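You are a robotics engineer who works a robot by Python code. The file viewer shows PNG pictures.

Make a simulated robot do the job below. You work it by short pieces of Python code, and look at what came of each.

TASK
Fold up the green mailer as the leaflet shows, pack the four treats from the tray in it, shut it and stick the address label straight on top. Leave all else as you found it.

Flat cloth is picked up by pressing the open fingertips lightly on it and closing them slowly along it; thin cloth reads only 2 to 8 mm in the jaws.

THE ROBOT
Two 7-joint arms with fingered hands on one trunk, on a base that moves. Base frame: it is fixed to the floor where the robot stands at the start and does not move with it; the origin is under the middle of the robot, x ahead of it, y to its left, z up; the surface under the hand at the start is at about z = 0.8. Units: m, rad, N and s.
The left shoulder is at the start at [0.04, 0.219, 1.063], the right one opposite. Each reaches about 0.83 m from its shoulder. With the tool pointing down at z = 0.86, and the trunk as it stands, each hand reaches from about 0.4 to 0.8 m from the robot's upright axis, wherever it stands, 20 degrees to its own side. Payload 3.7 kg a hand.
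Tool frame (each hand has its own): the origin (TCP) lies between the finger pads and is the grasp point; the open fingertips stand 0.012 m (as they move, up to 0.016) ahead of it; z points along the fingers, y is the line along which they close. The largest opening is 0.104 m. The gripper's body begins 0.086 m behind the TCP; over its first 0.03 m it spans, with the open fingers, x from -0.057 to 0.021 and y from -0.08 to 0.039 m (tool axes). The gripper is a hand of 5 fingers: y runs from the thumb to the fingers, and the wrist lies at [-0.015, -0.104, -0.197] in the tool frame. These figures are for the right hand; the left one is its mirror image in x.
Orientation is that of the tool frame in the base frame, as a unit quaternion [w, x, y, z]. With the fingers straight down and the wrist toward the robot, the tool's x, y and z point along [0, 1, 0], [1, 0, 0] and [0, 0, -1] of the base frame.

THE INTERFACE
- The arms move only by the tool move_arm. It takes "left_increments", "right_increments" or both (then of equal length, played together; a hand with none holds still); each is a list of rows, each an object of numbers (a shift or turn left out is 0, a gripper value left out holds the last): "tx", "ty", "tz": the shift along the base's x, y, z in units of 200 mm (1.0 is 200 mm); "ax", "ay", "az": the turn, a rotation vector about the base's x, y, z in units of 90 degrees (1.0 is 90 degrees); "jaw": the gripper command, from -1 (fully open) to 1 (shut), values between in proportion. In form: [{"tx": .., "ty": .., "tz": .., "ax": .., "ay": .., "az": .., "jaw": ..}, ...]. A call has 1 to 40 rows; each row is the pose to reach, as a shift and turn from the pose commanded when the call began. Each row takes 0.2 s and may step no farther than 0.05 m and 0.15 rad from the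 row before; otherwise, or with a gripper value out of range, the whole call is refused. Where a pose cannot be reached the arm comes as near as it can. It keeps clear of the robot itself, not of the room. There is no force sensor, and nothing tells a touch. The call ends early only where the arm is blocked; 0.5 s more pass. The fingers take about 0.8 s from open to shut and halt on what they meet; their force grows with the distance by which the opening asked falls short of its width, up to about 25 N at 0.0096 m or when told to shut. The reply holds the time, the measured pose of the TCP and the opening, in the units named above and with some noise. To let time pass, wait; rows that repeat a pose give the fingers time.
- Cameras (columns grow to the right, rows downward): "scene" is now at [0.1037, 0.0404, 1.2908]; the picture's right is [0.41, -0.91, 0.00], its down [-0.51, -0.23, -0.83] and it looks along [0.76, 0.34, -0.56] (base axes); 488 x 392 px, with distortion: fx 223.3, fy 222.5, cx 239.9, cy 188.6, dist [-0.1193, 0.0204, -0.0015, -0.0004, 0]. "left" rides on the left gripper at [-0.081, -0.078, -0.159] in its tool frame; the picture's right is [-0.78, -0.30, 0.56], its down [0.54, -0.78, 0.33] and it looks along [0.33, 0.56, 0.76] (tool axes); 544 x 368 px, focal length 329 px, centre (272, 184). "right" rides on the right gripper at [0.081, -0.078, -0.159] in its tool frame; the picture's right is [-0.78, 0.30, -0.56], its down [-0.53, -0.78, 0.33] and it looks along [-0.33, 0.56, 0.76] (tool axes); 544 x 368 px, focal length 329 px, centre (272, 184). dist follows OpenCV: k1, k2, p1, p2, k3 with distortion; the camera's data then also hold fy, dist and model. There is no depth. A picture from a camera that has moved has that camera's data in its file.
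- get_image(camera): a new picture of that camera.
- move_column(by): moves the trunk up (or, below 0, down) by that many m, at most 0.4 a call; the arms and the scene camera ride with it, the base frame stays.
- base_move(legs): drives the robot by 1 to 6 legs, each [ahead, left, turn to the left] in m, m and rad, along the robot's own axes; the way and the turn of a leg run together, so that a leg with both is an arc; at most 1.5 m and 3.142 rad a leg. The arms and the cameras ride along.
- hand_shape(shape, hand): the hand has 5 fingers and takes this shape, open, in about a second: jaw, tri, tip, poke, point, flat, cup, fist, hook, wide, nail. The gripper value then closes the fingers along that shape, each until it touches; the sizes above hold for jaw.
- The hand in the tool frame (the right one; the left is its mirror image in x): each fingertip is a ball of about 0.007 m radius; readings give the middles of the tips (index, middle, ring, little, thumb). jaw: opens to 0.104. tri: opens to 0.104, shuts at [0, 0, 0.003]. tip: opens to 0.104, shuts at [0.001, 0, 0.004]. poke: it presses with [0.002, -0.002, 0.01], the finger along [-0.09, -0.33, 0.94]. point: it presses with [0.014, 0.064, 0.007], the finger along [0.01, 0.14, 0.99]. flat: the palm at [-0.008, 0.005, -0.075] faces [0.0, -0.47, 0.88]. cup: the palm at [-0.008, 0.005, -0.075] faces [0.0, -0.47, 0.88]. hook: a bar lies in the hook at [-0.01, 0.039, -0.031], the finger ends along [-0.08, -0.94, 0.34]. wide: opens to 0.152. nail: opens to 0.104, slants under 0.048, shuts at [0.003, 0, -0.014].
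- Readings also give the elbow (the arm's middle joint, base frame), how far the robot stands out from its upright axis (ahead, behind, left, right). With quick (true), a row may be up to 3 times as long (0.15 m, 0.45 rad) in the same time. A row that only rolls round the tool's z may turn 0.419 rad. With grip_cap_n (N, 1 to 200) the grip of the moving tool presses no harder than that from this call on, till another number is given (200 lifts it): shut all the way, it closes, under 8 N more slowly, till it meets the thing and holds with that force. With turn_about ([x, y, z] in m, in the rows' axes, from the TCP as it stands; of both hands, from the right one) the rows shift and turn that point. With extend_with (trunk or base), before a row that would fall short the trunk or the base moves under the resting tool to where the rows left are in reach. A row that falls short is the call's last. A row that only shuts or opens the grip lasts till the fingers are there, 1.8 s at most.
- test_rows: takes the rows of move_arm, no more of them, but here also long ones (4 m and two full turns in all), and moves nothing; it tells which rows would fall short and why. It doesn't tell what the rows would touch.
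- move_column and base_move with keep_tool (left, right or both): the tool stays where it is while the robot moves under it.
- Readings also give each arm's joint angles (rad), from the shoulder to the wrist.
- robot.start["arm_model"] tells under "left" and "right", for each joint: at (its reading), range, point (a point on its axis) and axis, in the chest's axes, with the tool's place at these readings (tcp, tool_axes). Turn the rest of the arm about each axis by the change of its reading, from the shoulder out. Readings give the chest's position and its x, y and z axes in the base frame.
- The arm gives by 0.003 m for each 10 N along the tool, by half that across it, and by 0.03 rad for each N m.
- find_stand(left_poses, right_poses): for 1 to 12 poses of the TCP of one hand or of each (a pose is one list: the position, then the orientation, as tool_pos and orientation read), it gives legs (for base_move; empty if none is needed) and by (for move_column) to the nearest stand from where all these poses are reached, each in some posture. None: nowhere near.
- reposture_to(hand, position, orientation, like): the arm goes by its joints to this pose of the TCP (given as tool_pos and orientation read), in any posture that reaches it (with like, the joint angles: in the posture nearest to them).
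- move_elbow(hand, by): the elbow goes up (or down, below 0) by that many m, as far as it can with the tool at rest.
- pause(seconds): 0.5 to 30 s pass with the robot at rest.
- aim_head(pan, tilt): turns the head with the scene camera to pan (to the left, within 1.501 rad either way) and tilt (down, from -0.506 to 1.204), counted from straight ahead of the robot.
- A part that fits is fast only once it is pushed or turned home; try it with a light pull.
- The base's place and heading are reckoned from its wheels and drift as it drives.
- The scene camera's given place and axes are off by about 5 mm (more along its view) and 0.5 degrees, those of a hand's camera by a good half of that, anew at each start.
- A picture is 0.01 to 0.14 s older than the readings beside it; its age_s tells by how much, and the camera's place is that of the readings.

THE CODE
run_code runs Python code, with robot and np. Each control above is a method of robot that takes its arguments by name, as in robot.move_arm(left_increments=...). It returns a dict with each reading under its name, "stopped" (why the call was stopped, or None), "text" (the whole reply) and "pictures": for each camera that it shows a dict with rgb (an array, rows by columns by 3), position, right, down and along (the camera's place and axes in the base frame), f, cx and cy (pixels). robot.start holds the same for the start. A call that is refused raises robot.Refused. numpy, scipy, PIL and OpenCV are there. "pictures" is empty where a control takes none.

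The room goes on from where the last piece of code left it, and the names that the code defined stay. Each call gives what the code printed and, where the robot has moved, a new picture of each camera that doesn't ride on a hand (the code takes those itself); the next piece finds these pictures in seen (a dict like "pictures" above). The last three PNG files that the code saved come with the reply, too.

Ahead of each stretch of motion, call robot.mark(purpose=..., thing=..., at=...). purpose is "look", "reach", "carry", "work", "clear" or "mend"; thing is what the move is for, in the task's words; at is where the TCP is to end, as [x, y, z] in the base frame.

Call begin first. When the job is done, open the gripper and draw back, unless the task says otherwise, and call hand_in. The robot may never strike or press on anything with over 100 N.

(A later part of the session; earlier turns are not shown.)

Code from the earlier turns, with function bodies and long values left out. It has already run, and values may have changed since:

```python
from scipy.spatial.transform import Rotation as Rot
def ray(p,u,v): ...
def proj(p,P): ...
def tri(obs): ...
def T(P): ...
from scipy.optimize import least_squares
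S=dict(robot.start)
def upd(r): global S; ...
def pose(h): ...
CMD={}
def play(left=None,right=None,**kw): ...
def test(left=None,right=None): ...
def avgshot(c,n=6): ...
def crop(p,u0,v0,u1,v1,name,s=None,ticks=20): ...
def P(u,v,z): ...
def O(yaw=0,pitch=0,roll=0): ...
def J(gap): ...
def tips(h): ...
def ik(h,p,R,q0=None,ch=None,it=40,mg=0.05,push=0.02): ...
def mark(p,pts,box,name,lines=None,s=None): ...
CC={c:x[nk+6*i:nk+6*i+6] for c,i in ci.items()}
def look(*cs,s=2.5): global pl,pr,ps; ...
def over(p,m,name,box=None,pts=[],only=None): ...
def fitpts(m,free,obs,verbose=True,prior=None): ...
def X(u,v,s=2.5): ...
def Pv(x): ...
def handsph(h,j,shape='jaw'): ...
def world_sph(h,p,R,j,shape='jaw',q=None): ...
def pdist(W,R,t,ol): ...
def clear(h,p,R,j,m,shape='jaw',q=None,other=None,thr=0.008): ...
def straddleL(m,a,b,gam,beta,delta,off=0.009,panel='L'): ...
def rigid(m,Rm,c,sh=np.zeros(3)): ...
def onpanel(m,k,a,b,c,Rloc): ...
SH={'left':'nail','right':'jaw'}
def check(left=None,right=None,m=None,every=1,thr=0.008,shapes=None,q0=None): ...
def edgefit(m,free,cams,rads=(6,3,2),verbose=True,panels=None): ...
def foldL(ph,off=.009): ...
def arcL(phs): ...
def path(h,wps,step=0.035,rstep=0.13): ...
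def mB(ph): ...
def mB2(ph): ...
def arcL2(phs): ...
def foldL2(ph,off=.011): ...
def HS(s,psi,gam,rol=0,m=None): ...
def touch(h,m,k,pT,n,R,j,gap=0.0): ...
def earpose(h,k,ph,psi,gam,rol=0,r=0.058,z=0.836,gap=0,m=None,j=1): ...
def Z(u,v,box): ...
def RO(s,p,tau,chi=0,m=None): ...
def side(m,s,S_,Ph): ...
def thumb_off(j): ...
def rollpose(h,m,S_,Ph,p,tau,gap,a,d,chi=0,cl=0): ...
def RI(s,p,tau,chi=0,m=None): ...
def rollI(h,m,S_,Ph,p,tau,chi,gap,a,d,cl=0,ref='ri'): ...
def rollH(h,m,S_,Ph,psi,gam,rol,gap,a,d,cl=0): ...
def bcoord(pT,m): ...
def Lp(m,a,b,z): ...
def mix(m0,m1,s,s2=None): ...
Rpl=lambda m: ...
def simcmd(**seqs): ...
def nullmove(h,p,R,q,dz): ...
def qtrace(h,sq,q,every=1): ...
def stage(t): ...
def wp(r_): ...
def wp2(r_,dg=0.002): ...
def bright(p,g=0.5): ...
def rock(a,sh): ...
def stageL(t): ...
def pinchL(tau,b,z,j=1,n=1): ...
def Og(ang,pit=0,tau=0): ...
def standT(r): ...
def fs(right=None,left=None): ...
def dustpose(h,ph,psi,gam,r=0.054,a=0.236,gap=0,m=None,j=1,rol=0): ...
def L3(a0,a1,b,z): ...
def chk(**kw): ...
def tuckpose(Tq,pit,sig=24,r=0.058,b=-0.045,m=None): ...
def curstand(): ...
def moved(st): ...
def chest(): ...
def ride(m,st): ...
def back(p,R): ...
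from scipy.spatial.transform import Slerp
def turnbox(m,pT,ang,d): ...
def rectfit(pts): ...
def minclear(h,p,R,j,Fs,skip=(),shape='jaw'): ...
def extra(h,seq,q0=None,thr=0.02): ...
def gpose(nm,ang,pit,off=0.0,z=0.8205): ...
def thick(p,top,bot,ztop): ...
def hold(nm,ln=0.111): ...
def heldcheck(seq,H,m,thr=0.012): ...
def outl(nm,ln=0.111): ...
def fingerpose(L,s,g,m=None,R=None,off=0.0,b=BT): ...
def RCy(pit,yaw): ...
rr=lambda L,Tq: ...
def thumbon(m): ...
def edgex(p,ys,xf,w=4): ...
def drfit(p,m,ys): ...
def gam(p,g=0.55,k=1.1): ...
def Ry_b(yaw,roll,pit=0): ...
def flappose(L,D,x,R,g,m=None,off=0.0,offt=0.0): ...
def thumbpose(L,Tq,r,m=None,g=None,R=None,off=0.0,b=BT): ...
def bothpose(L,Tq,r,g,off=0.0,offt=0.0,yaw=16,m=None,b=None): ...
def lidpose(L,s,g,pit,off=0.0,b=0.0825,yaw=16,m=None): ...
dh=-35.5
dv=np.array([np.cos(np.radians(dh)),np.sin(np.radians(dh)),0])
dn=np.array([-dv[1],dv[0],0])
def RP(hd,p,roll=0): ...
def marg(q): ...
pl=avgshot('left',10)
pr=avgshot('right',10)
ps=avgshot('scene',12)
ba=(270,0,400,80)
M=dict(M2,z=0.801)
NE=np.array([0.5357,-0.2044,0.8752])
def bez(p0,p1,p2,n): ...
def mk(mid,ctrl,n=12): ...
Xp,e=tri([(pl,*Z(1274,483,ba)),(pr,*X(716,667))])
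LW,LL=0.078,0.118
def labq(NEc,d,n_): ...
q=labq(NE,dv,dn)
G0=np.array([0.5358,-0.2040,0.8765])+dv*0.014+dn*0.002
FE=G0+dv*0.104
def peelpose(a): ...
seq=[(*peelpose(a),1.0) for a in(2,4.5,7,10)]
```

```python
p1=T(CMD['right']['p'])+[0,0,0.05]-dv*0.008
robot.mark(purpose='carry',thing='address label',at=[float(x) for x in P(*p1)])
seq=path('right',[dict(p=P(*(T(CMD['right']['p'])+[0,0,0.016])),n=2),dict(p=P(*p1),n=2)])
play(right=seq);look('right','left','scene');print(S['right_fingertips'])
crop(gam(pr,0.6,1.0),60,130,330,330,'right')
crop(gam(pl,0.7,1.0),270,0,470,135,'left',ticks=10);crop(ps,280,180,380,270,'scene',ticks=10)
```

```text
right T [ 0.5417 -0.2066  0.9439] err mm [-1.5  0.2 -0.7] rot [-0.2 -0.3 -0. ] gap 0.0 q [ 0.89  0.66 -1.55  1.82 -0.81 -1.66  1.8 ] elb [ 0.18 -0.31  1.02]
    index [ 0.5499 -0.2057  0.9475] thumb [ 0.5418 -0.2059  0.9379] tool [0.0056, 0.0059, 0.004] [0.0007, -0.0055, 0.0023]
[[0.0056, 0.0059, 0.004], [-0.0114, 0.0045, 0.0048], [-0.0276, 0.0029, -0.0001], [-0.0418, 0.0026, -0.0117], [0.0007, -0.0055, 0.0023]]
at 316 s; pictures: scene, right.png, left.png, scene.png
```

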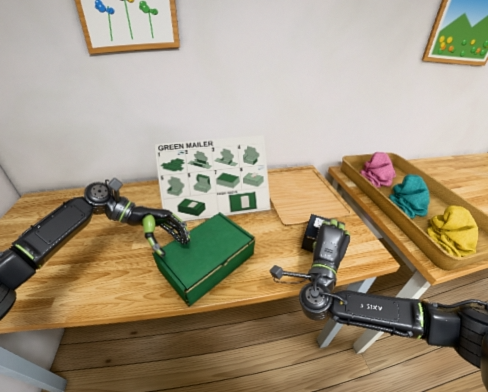

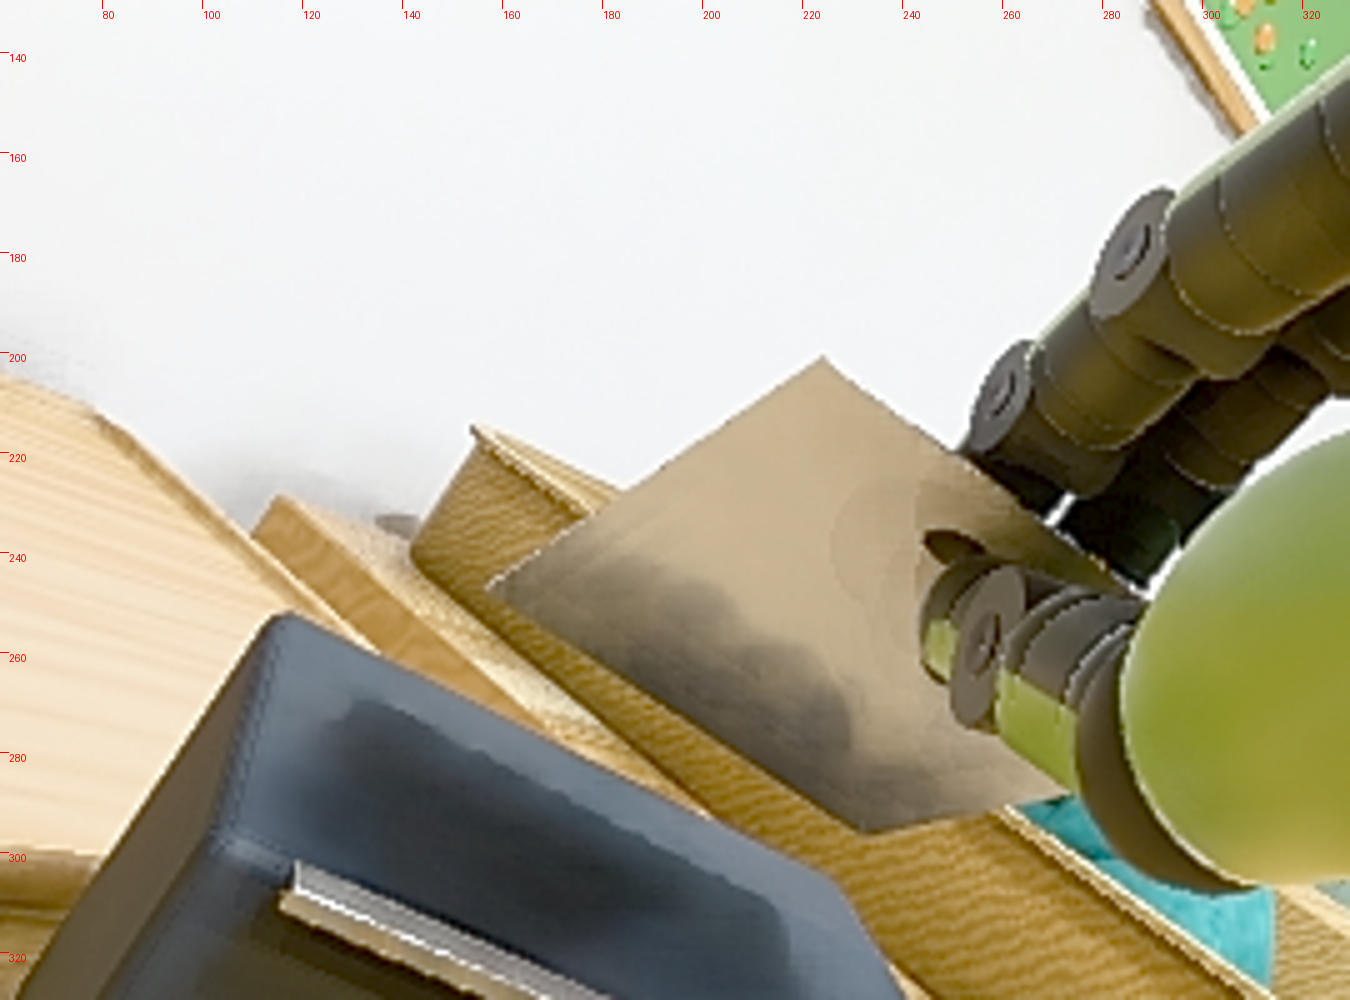

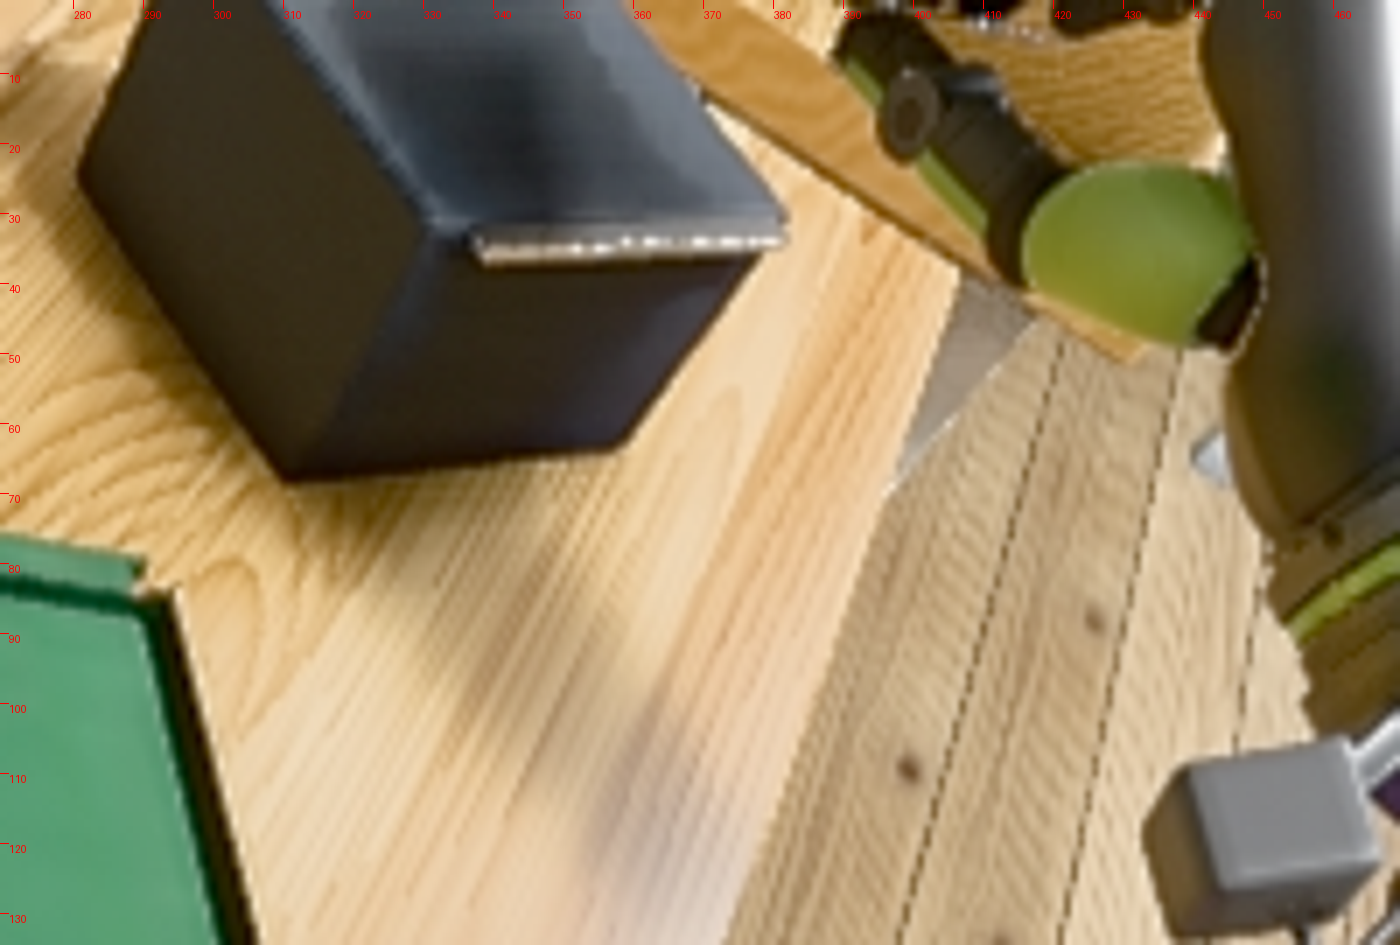

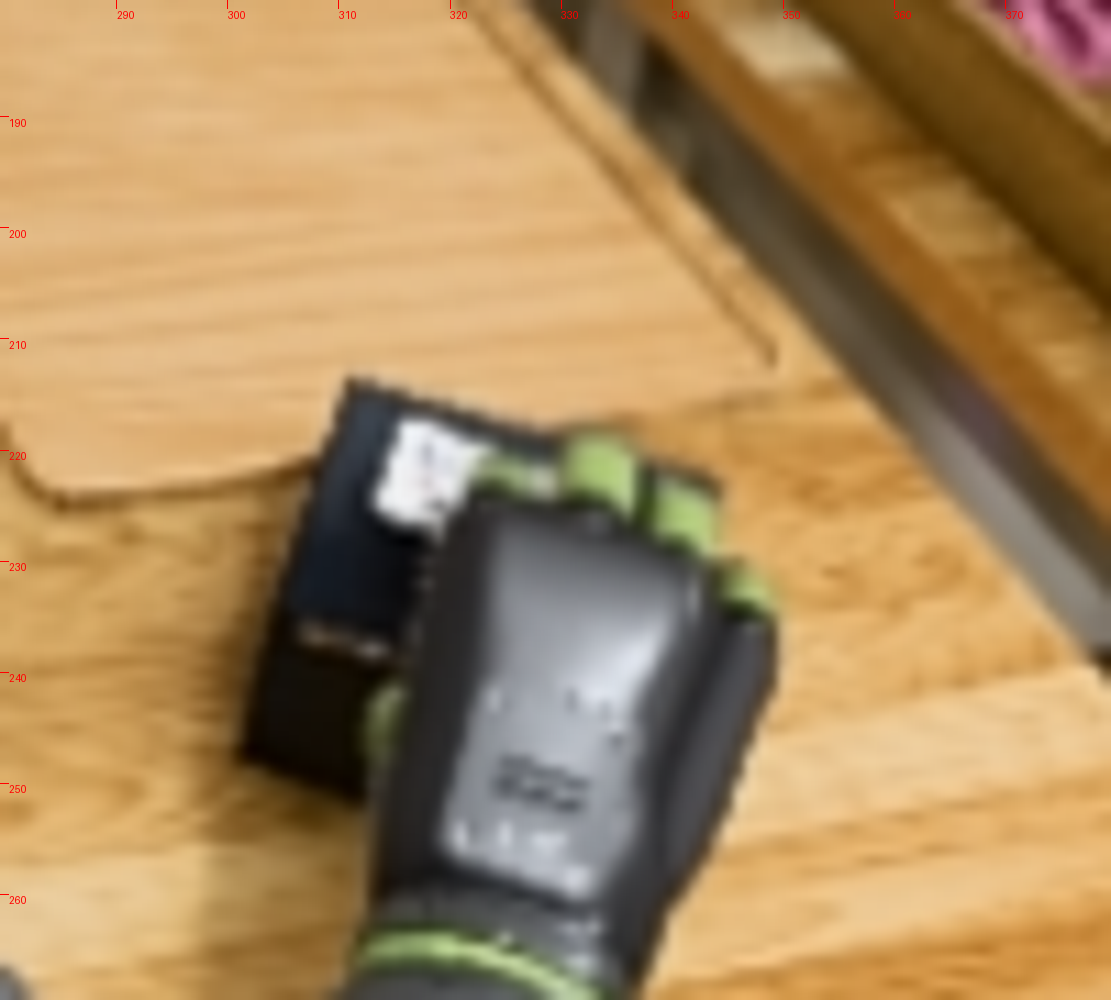

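```python
bR=(60,130,330,330);bS=(280,180,380,270)
# label frame: origin near-edge centre, x left, y up (print side), z toward far end -> like the tool frame
def labpts(x):
    R=Rot.from_rotvec(x[3:6]).as_matrix();return R,x[:3]
LC=dict(NL=(LW/2,0,0),NR=(-LW/2,0,0),FL=(LW/2,0,LL),FR=(-LW/2,0,LL))
def fitlab(obs,x0=None,grip=True):
    pT,RTl=pose('right');x0=np.array([0,0,-0.013,0,0,0]) if x0 is None else x0
    def W(x,k):R,t=labpts(x);return pT+RTl@(R@np.array(LC[k])+t)
    def f(x):
        r=[]
        for p,k,u,v in obs:
            if len(k)==2:r+=list(proj(p,W(x,k))-[u,v])
            else:
                o=p['position'];n=np.cross(W(x,k[:2])-o,W(x,k[2:])-o);r.append(p['f']*(ray(p,u,v)@n)/np.linalg.norm(n))
        R,t=labpts(x)
        if grip:r.append((R.T@(np.array([0,0,0.003])-t))[1]/0.001)
        return np.array(r)
    s=least_squares(f,x0,x_scale=[.001]*3+[.01]*3);x=s.x
    print('t',np.round(x[:3],4),'rot deg',np.round(np.degrees(x[3:]),1),'res',np.round(s.fun,1))
    for k in LC:print('  ',k,np.round(T(W(x,k)),4))
    return x
obs=[(pr,'NL',*Z(823,356,bR)),(pr,'FL',*Z(485,587,bR)),(pr,'FR',*Z(870,833,bR)),(pr,'NLNR',*Z(1140,592,bR)),(pr,'FRNR',*Z(1075,792,bR)),(ps,'FL',*Z(400,415,bS)),(ps,'NL',*Z(372,505,bS))]
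xl=fitlab(obs);xl2=fitlab(obs[:5])
```

```text
t [-0.0034  0.0008 -0.0146] rot deg [ 1.1 -0.1  4.7] res [-0.3  0.  -0.5 -0.4  0.2 -0.   0.2 -0.6  0.9  0.2  0.4  1.1 -0.7]
   NL [ 0.5531 -0.1712  0.9538]
   NR [ 0.5055 -0.2327  0.948 ]
   FL [ 0.6388 -0.2325  0.9006]
   FR [ 0.5912 -0.294   0.8949]
t [-0.0034  0.0006 -0.0148] rot deg [ 1.  -0.1  4.7] res [-0.2  0.2 -0.5 -0.3  0.3 -0.1  0.2 -0.7 -0.6]
   NL [ 0.5529 -0.171   0.9537]
   NR [ 0.5053 -0.2326  0.9481]
   FL [ 0.6386 -0.2323  0.9006]
   FR [ 0.591  -0.2939  0.895 ]
at 316 s; pictures: none, as the robot has not moved
```

```python
ZL=0.887;BT=-0.0195
def toolfor(tilt,h,x,m=None,hp=None):
    m=m or M;Rl=RP(m['th'],tilt);far=Lp(m,LL/2,BT,ZL+h);o=far-Rl@[0,0,LL]
    Rr,t=labpts(x);Rt=Rl@Rr.T;return o-Rt@t,Rt
pH,RH=toolfor(27,0.018,xl);print(T(pH))
pc=T(CMD['right']['p']);Rc=CMD['right']['R'];n=14
sl=Slerp([0,1],Rot.from_matrix([Rc,RH]));pts=bez(pc,np.array([0.565,-0.02,1.02]),T(pH),n)
ease=lambda s:s
seqR=[(P(*pts[i]),sl((i+1)/n).as_matrix(),1.0) for i in range(n)]
for p,R,j in seqR:
    Rr,t=labpts(xl);W=np.array([T(p+R@(Rr@np.array(LC[k])+t)) for k in LC]);print(np.round(T(p),3),round(W[:,2].min(),3),np.round(W[2:,:2].ravel(),3))
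PK=np.array([-0.002,-0.002,0.010])
best=[]
for yw in(-60,-50,-40,-30):
  for pt in(20,30,40):
    RLp=O(yw,pt,0);ms=[];q=np.array(S['left_joint angles'])
    for a in(0.045,-0.045):
        for _ in range(3):q,e=ik('left',Lp(M,a,BT,ZL)-RLp@PK,RLp,q)
        ms.append((round(float(marg(q)),2),round(e,3)))
    print(yw,pt,ms,np.round(q,2))
```

```text
[0.5795 0.1047 0.9513]
[ 0.546 -0.18   0.955] 0.906 [ 0.645 -0.197  0.603 -0.263]
[ 0.549 -0.155  0.963] 0.915 [ 0.649 -0.163  0.613 -0.232]
[ 0.552 -0.13   0.97 ] 0.922 [ 0.653 -0.129  0.623 -0.201]
[ 0.555 -0.105  0.976] 0.928 [ 0.655 -0.096  0.632 -0.17 ]
[ 0.558 -0.081  0.98 ] 0.933 [ 0.657 -0.063  0.641 -0.14 ]
[ 0.561 -0.058  0.983] 0.936 [ 0.657 -0.031  0.648 -0.109]
[ 0.563 -0.036  0.984] 0.937 [ 0.657 -0.001  0.655 -0.078]
[ 0.566 -0.014  0.984] 0.937 [ 0.656  0.029  0.661 -0.048]
[0.568 0.008 0.982] 0.936 [ 0.654  0.058  0.666 -0.019]
[0.571 0.028 0.979] 0.932 [0.652 0.086 0.671 0.011]
[0.573 0.048 0.974] 0.928 [0.649 0.113 0.674 0.04 ]
[0.575 0.068 0.968] 0.922 [0.645 0.139 0.677 0.068]
[0.577 0.087 0.96 ] 0.914 [0.64  0.164 0.679 0.096]
[0.579 0.105 0.951] 0.905 [0.635 0.187 0.68  0.123]
-60 20 [(1.01, np.float64(0.0)), (0.71, np.float64(0.0))] [ 0.87  0.81 -1.07  1.81  1.04 -0.63  0.08]
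-60 30 [(0.99, np.float64(0.0)), (0.69, np.float64(0.0))] [ 0.71  0.84 -0.98  1.82  1.05 -0.42 -0.02]
-60 40 [(0.94, np.float64(0.0)), (0.71, np.float64(0.0))] [ 0.61  0.86 -0.96  1.8   1.26 -0.18 -0.29]
-50 20 [(0.89, np.float64(0.0)), (0.62, np.float64(0.0))] [ 0.83  0.79 -1.06  1.89  0.69 -0.73  0.46]
-50 30 [(0.86, np.float64(0.0)), (0.59, np.float64(0.0))] [ 0.56  0.76 -0.83  1.92  0.58 -0.58  0.37]
-50 40 [(0.87, np.float64(0.0)), (0.61, np.float64(0.0))] [ 0.29  0.64 -0.56  1.91  0.68 -0.43  0.03]
-40 20 [(0.8, np.float64(0.0)), (0.56, np.float64(0.0))] [ 0.81  0.76 -1.08  1.96  0.43 -0.88  0.76]
-40 30 [(0.76, np.float64(0.0)), (0.52, np.float64(0.0))] [ 0.53  0.71 -0.83  1.99  0.24 -0.74  0.69]
-40 40 [(0.76, np.float64(0.0)), (0.53, np.float64(0.0))] [ 0.24  0.56 -0.55  1.98  0.18 -0.54  0.44]
-30 20 [(0.74, np.float64(0.0)), (0.52, np.float64(0.0))] [ 0.83  0.71 -1.13  1.99  0.25 -1.06  0.99]
-30 30 [(0.69, np.float64(0.0)), (0.48, np.float64(0.0))] [ 0.56  0.67 -0.92  2.03 -0.01 -0.94  0.94]
-30 40 [(0.69, np.float64(0.0)), (0.49, np.float64(0.0))] [ 0.25  0.53 -0.65  2.03 -0.22 -0.72  0.79]
at 316 s; pictures: none, as the robot has not moved
```

```python
RLp=O(M['th']-90,28,0)
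def poke(a,b,z):return Lp(M,a,b,z)-RLp@PK
pw=poke(0.046,0.045,0.945)
pl0=CMD['left']['p'];Rl0=CMD['left']['R'];print(np.linalg.norm(Rot.from_matrix(RLp@Rl0.T).as_rotvec()))
sl=Slerp([0,1],Rot.from_matrix([Rl0,RLp]));ptsL=bez(T(pl0),(T(pl0)+T(pw))/2+[0,0.02,0.03],T(pw),10)
seqL=[(P(*ptsL[i]),sl((i+1)/10).as_matrix(),CMD['left']['j']) for i in range(10)]
Q=check(left=seqL,right=seqR,m=M,thr=0.03);test(left=seqL+[seqL[-1]]*4,right=seqR)
# later poses
pD,RD=toolfor(27,0.0,xl)
print('press');check(left=[(poke(0.046,BT,0.895),RLp,J(0.03))],right=[(pD+[0,0,-0.022],RD,1.0)],m=M,thr=0.03,q0=Q,shapes={'left':'tip'})
```

```text
1.1328854502781256
l 9 [0.61  0.204 0.955]  [ 0.79  1.09 -0.9   1.82  1.49 -0.49 -0.28] 
r 13 [0.579 0.105 0.951]  [ 1.09  0.44 -1.7   1.59 -1.37 -0.62  2.43] 
every row is in reach
left fingertips at the last pose, as now bent (base frame): [[0.545, 0.35, 0.968], [0.555, 0.363, 0.968], [0.564, 0.377, 0.972], [0.571, 0.392, 0.984], [0.496, 0.396, 0.934]]
right fingertips at the last pose, as now bent (base frame): [[0.52, 0.28, 0.954], [0.533, 0.27, 0.954], [0.544, 0.256, 0.955], [0.549, 0.24, 0.961], [0.521, 0.271, 0.944]]
press
l 0 [0.647 0.151 0.905]  [ 0.82  0.85 -0.96  1.59  1.4  -0.46 -0.32] B:th 23,th_ 24 | L:th -3,th_ 2,ix 18,ix_ 24
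r 0 [0.579 0.105 0.911]  [ 1.04  0.4  -1.74  1.48 -1.51 -0.67  2.55] F:th_ 7 | L:th_ 4,th 8,ix 22,mi 23 | T:th_ 6
at 316 s; pictures: scene
```

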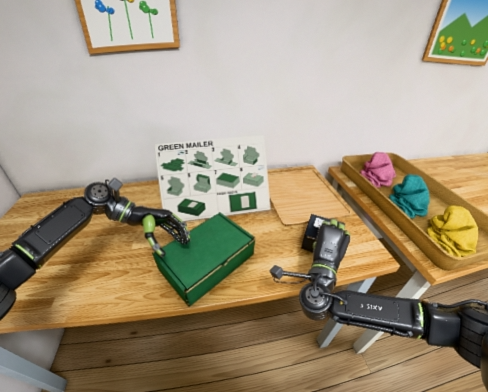

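```python
robot.mark(purpose='carry',thing='address label',at=[float(x) for x in pH])
r=upd(robot.hand_shape(shape='poke',hand='left'));print(r['stopped'],S['left_fingertips'],S['left_finger_gap'])
SH['left']='tip';CMD['left']['j']=-1.0
seqL=[(p,R,-1.0) for p,R,j in seqL]
play(left=seqL,right=seqR);look('scene','right','left');print(S['left_fingertips'],S['right_fingertips']);print(np.round(tips('left'),4))
```

```text
None [[-0.0022, 0.0014, 0.0028], [0.0086, -0.0027, -0.0443], [0.0249, -0.0071, -0.0521], [0.0375, -0.0077, -0.0556], [-0.0142, 0.0016, -0.0355]] 0.0002
left T [0.6093 0.206  0.9543] err mm [-0.6  2.2 -0.5] rot [-0.2 -0.   0.1] gap 0.0002 q [ 0.79  1.09 -0.9   1.83  1.47 -0.48 -0.26] elb [0.31 0.57 1.08]
    index [0.6067 0.2035 0.9517] thumb [0.5913 0.221  0.9893] tool [-0.0036, -0.0007, 0.0026] [-0.0063, -0.0034, -0.0415]
right T [0.5783 0.1046 0.9497] err mm [-1.2 -0.2 -1.6] rot [-0.1 -0.1  0. ] gap 0.0 q [ 1.13  0.44 -1.76  1.61 -1.36 -0.66  2.44] elb [ 0.25 -0.27  1.05]
    index [0.579  0.1117 0.9526] thumb [0.5778 0.1046 0.9437] tool [0.005, 0.0051, 0.0029] [0.0007, -0.0055, 0.0023]
[[-0.0036, -0.0007, 0.0026], [0.009, -0.0042, -0.0469], [0.0256, -0.0065, -0.0553], [0.0369, -0.0083, -0.0617], [-0.0063, -0.0034, -0.0415]] [[0.005, 0.0051, 0.0029], [-0.0114, 0.0045, 0.0048], [-0.0275, 0.0041, -0.0003], [-0.0418, 0.0026, -0.0117], [0.0007, -0.0055, 0.0023]]
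[[0.6067 0.2035 0.9517]
 [0.602  0.2324 0.9936]
 [0.6123 0.2468 0.9999]
 [0.6189 0.2571 1.0047]
 [0.5913 0.221  0.9893]]
at 321 s; pictures: scene, scene.png, right.png, left.png
```

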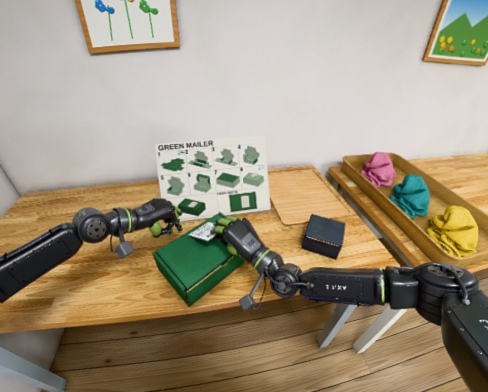

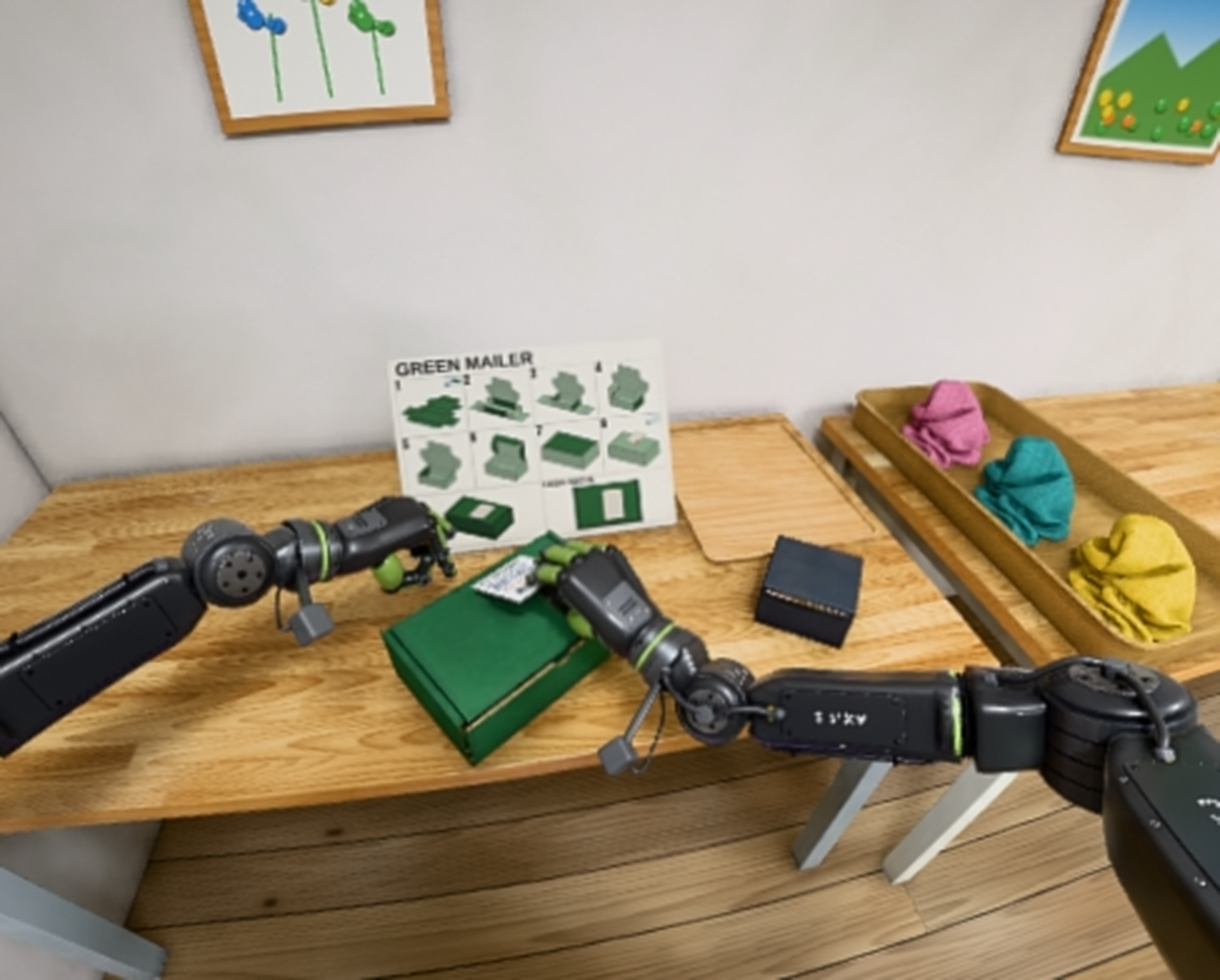

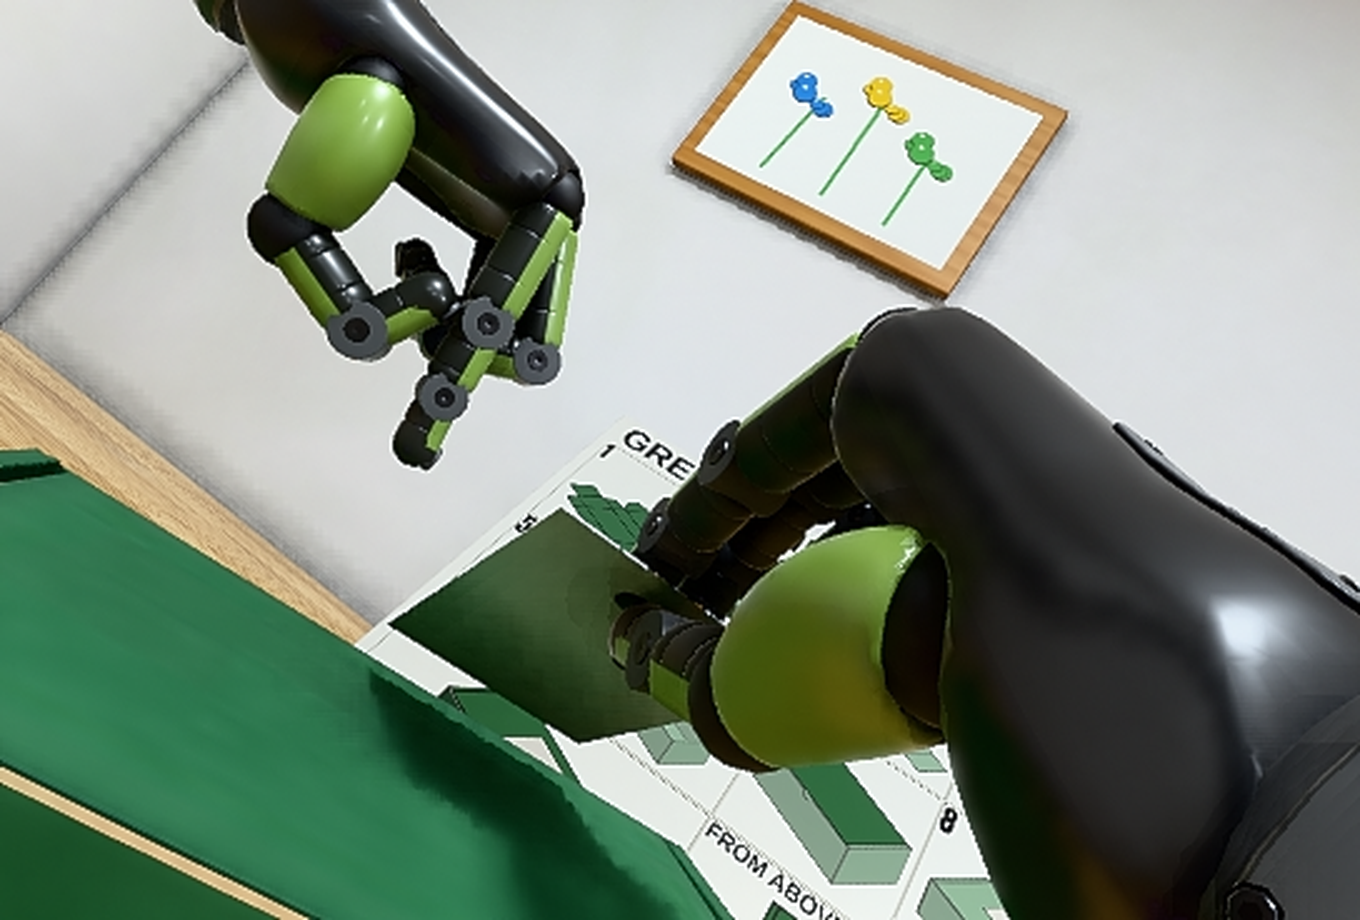

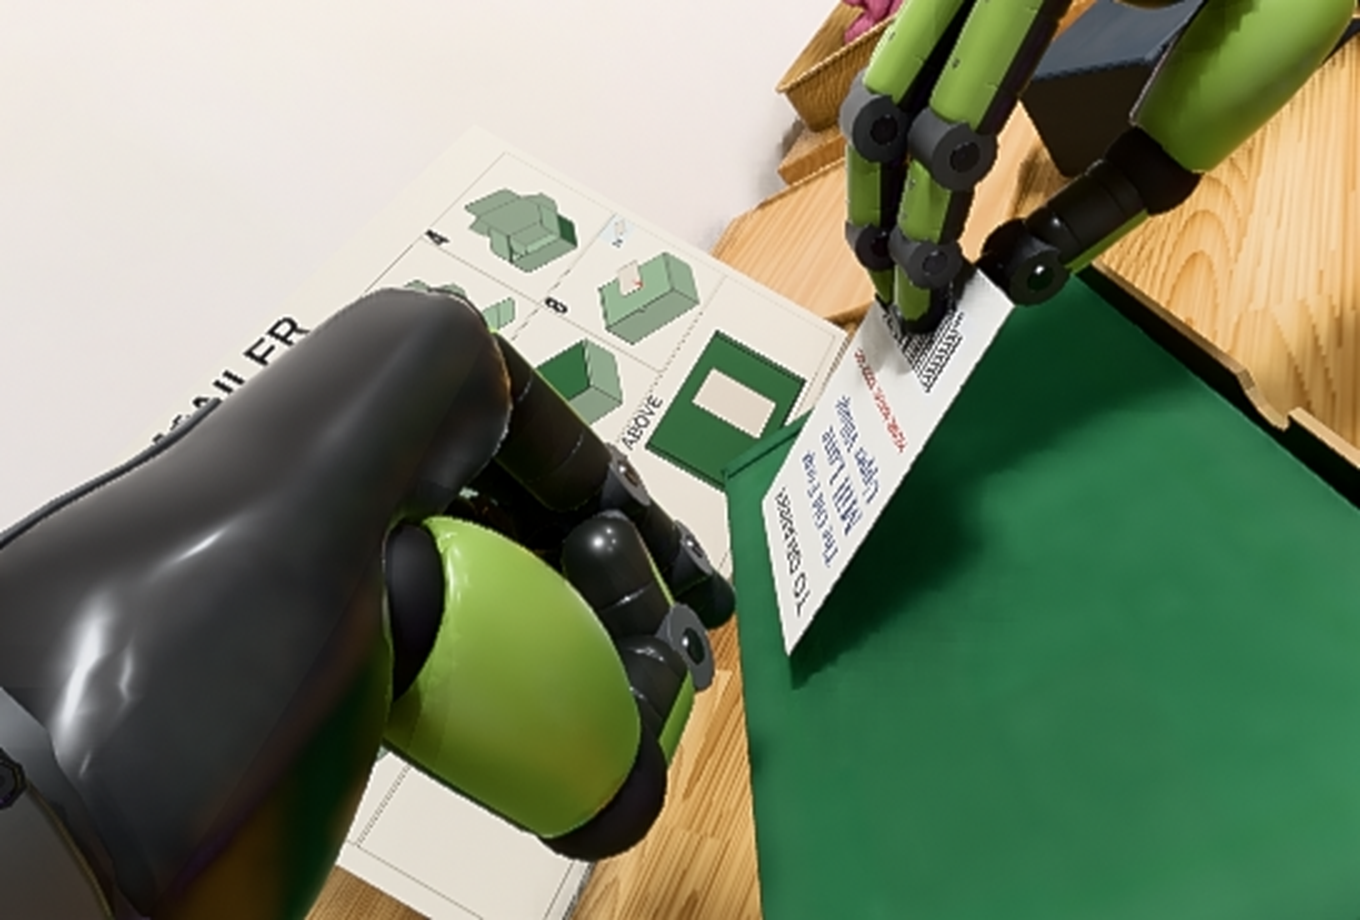

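```python
pl=avgshot('left',10);pr=avgshot('right',10)
bL=(270,90,450,290);bR=(130,180,310,330)
crop(pl,*bL,'a');crop(gam(pr,0.6,1.0),*bR,'b');over(pl,M,'c',only=['L','F','Sl','Sr'])
```

```text
at 321 s; pictures: a.png, b.png, c.png
```

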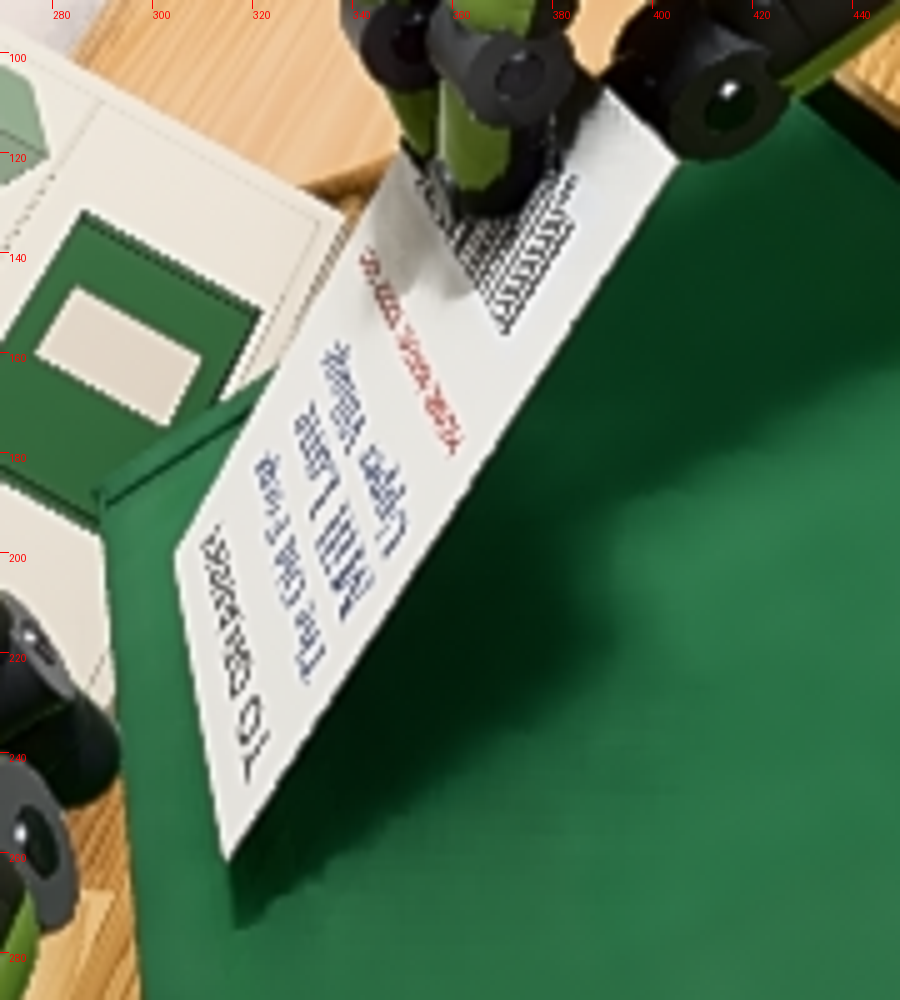

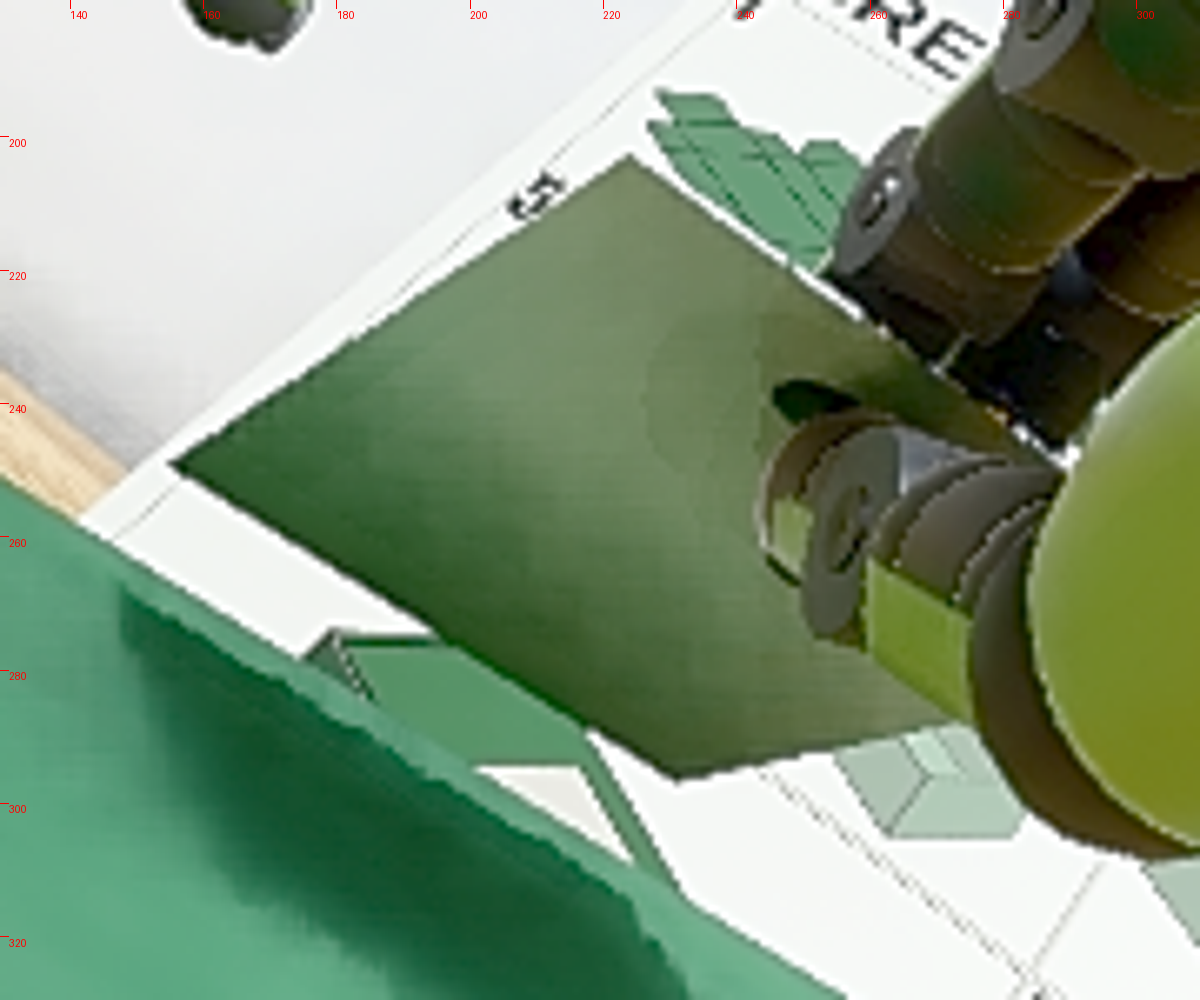

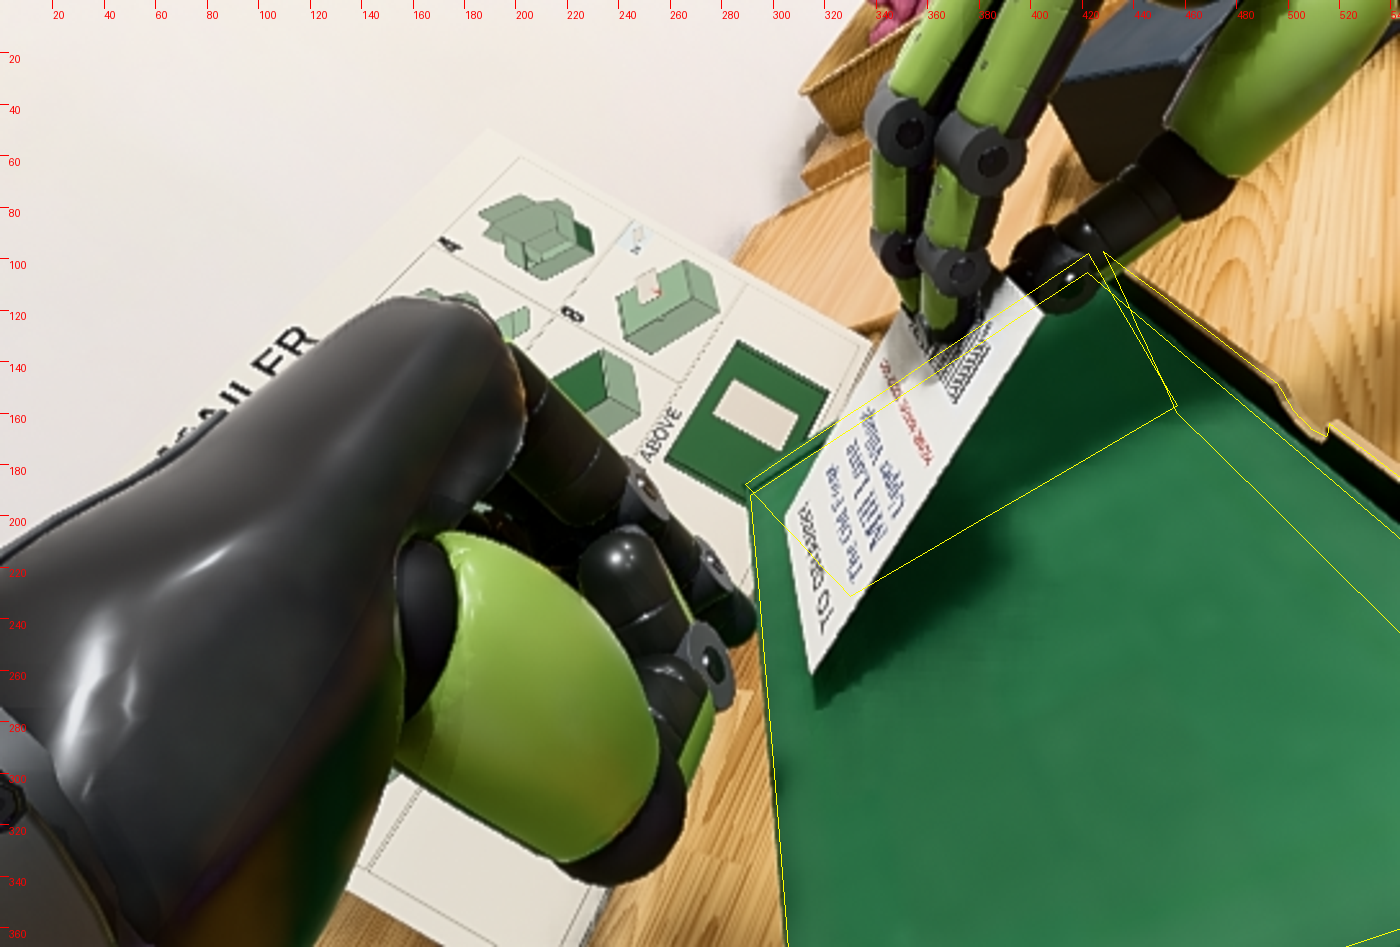

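```python
obs=[(pr,'NL',*Z(630,155,bR)),(pr,'FL',*Z(166,463,bR)),(pr,'FR',*Z(678,783,bR)),(pr,'NLNR',*Z(1060,465,bR)),(pr,'FRNR',*Z(960,720,bR)),
(pl,'NL',*Z(681,160,bL)),(pl,'FL',*Z(227,862,bL)),(pl,'FR',*Z(173,557,bL)),(pl,'FRNR',*Z(400,152,bL)),(pl,'NLNR',*Z(608,88,bL))]
xl=fitlab(obs,xl)
ob=[(pl,'Sr',0.083,-0.213,*Z(93,493,bL)),(pl,'L',(0.1645,-0.1),(0.1645,0.1),*X(762,915)),(pl,'L',(0.1645,-0.1),(0.1645,0.1),*X(740,650)),(pl,'F',-0.1643,-0.011,*X(1245,372)),(pl,'F',-0.1643,0.011,*X(1293,413)),(pl,'F',(-0.1643,-0.1),(-0.1643,0.1),*X(1358,465)),(pl,'F',(-0.1643,-0.1),(-0.1643,0.1),*X(1097,262)),
(pr,'L',(0.1645,-0.1),(0.1645,0.1),*X(70,472)),(pr,'L',(0.1645,-0.1),(0.1645,0.1),*X(680,846)),(pr,'F',(-0.1643,-0.1),(-0.1643,0.1),*X(0,775)),(pr,'F',(-0.1643,-0.1),(-0.1643,0.1),*X(290,917)),(pr,'Sl',0.083,0.213,*X(32,450))]
M3=fitpts(M,['u','v','th','z'],ob)
def labworld(x):
    pT,Rt=pose('right');R,t=labpts(x);return {k:T(pT+Rt@(R@np.array(LC[k])+t)) for k in LC}
for mm in(M,M3):print({k:np.round(bcoord(v,mm),4).tolist() for k,v in labworld(xl).items()})
for k,a,b in[('NL',(681,160),(630,155)),('FL',(227,862),(166,463)),('FR',(173,557),(678,783))]:
    Xp,e=tri([(pl,*Z(*a,bL)),(pr,*Z(*b,bR))]);print(k,np.round(bcoord(T(Xp),M3),4),e)
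```

```text
t [-0.0036  0.0018 -0.0145] rot deg [2.3 0.3 3.8] res [ 0.  -0.6 -1.1  1.3  1.3  1.6  0.9 -2.3  1.6 -0.6 -2.8  2.5 -2.   1.2  0.8 -1.6 -1.3]
   NL [0.5476 0.1266 0.9573]
   NR [0.5929 0.063  0.9585]
   FL [0.6328 0.1862 0.9015]
   FR [0.678  0.1227 0.9026]
{'u': 0.5964, 'v': 0.1394, 'th': 34.8268, 'z': 0.8024} [-0.   0.2 -1.4 -0.9 -0.8  0.4  0.7 -0.3  1.1 -0.1 -0.3  0.4  0.6  0.8  0.4 -0.5]
{'NL': [-0.0472, 0.0199, 0.9573], 'NR': [-0.0462, -0.0581, 0.9585], 'FL': [0.0567, 0.0204, 0.9015], 'FR': [0.0577, -0.0576, 0.9026]}
{'NL': [-0.0474, 0.0173, 0.9573], 'NR': [-0.0465, -0.0607, 0.9585], 'FL': [0.0566, 0.0176, 0.9015], 'FR': [0.0574, -0.0603, 0.9026]}
NL [-0.0466  0.0169  0.9572] [array([0.1, 0.2]), array([ 0.2, -0.1])]
FL [0.0532 0.0182 0.9031] [array([-0.2, -0.3]), array([-0.4,  0.1])]
FR [ 0.0543 -0.0574  0.9039] [array([0.2, 0.3]), array([ 0.4, -0.2])]
at 321 s; pictures: none, as the robot has not moved
```

```python
LW,LL=0.076,0.1138
LC=dict(NL=(LW/2,0,0),NR=(-LW/2,0,0),FL=(LW/2,0,LL),FR=(-LW/2,0,LL))
xl=fitlab(obs,xl);M=dict(M3);ZL=0.8875
print({k:np.round(bcoord(v,M),4).tolist() for k,v in labworld(xl).items()})
pD,RD=toolfor(28,0.0,xl);far=Lp(M,LL/2,BT,ZL);corr=P(0.0008,0,0.001)
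da=P(np.cos(np.radians(M['th'])),np.sin(np.radians(M['th'])),0);db=np.cross([0,0,1],da)
def arc(tilt):
    # TCP rides on the label, which turns about its far edge; the hand keeps its pitch
    return far+Rot.from_rotvec(db*np.radians(tilt-28)).as_matrix()@(pD-far)+corr
print([np.round(bcoord(T(arc(t)),M),4) for t in(28,20,15)])
seqR=[(pD+corr+[0,0,0.008],RD,1.0),(pD+corr+[0,0,0.002],RD,1.0)]+[(arc(t),RD,1.0) for t in(27,24,21,18,15.5)]
IX=np.array([-0.003,-0.0005,0.0027])
def poke(a,b,zc):return Lp(M,a,b,zc)-RLp@IX
pw2=poke(0.048,BT,0.912);pl0=CMD['left']['p']
ptsL=bez(pl0,poke(0.048,BT+0.01,0.945),pw2,7);seqL=[(p,RLp,-1.0) for p in ptsL]
check(left=[(p,R,J(0.0)) for p,R,j in seqL],right=seqR,m=M,thr=0.02)
```

```text
t [-0.003   0.0019 -0.0135] rot deg [2.4 0.7 3.9] res [ 0.1 -0.  -0.5  0.1  0.5  0.   0.  -0.6  0.4  0.2 -0.4 -0.1 -0.1  0.5 -0.  -0.2 -1.4]
   NL [0.5484 0.1267 0.9571]
   NR [0.5929 0.0651 0.9579]
   FL [0.6299 0.1849 0.903 ]
   FR [0.6744 0.1233 0.9037]
{'NL': [-0.0467, 0.017, 0.9571], 'NR': [-0.0454, -0.059, 0.9579], 'FL': [0.0534, 0.0182, 0.903], 'FR': [0.0547, -0.0578, 0.9037]}
[array([-0.0316, -0.0173,  0.9342]), array([-0.0371, -0.0173,  0.9214]), array([-0.0396, -0.0173,  0.913 ])]
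r 3 [0.578 0.105 0.928]   L:th_ 19
r 4 [0.576 0.104 0.923]   F:th_ 17 | L:th_ 15,th 18 | T:th_ 15
r 5 [0.575 0.103 0.918]   F:th_ 12 | L:th_ 10,th 13 | T:th_ 10
l 6 [0.649 0.153 0.915]  [ 0.83  0.86 -0.96  1.6   1.4  -0.47 -0.31] L:th 12,th_ 17,ix 19
r 6 [0.574 0.103 0.914]  [ 1.04  0.41 -1.76  1.52 -1.46 -0.71  2.5 ] F:th_ 8 | L:th_ 5,th 9 | T:th_ 6
at 321 s; pictures: none, as the robot has not moved
```

```python
robot.mark(purpose='carry',thing='address label',at=[float(x) for x in seqR[-1][0]])
play(left=seqL,right=seqR);look('scene','right','left');print(S['right_fingertips']);print(np.round(bcoord(tips('left')[0],M),4),np.round(bcoord(tips('right')[4],M),4))
```

```text
left T [0.6489 0.1539 0.9142] err mm [-0.   0.7 -0.4] rot [-0.3 -0.  -0.1] gap 0.0002 q [ 0.83  0.86 -0.96  1.61  1.39 -0.48 -0.31] elb [0.34 0.52 1.04]
    index [0.6463 0.1513 0.9116] thumb [0.6309 0.169  0.9492] tool [-0.0036, -0.0007, 0.0026] [-0.0063, -0.0034, -0.0415]
right T [0.5724 0.1018 0.9114] err mm [-1.6 -0.9 -2.4] rot [-0.1 -0.1 -0.2] gap 0.0 q [ 1.06  0.42 -1.79  1.53 -1.45 -0.73  2.5 ] elb [ 0.25 -0.26  1.03]
    index [0.5726 0.1091 0.9143] thumb [0.5719 0.1019 0.9054] tool [0.0056, 0.0049, 0.0026] [0.0007, -0.0055, 0.0023]
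Traceback (most recent call last):
  File "code236", line 2, in <module>
    play(left=seqL,right=seqR);look('scene','right','left');print(S['right_fingertips']);print(np.round(bcoord(tips('left')[0],M),4),np.round(bcoord(tips('right')[4],M),4))
                               ~~~~^^^^^^^^^^^^^^^^^^^^^^^^
  File "code20", line 10, in look
    p=avgshot(c,4);save(c,p['rgb'],s)
  File "code9", line 3, in avgshot
    P=[shot(c) for _ in range(n)];p=dict(P[0]);p['rgb']=np.mean([x['rgb'].astype(float) for x in P],0).astype(np.uint8)
       ~~~~^^^
  File "code20", line 4, in shot
    p=corr(_shot0(c),CC[c])
TypeError: 'numpy.ndarray' object is not callable
at 323 s; pictures: scene
```

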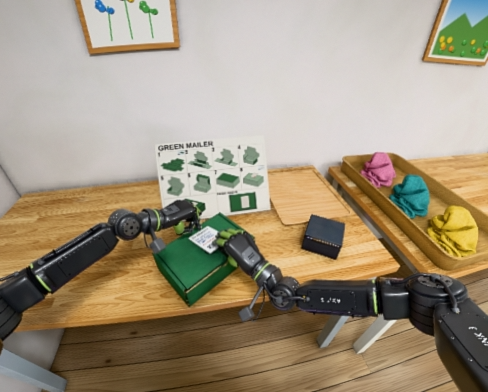

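```python
import linecache,re
aimc=corr.copy()
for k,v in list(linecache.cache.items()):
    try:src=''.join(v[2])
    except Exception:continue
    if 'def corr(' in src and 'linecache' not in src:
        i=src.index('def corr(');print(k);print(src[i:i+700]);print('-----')
print(CC)
```

```text
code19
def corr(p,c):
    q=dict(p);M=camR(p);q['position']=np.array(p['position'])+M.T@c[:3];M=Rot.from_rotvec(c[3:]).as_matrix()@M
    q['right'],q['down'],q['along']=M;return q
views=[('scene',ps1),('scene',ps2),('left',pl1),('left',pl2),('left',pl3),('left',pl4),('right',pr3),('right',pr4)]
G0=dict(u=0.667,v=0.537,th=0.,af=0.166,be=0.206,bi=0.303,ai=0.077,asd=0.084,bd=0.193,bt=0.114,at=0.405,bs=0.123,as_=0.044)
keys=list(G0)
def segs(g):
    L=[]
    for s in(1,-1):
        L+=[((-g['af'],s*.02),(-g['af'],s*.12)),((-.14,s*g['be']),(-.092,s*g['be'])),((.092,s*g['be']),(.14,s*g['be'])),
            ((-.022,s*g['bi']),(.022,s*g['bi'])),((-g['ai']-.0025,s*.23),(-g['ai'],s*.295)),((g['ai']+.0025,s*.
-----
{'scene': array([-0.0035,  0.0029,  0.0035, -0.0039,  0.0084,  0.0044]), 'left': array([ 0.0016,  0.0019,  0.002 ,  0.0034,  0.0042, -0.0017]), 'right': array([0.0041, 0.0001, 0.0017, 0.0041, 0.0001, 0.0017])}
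at 323 s; pictures: none, as the robot has not moved
```

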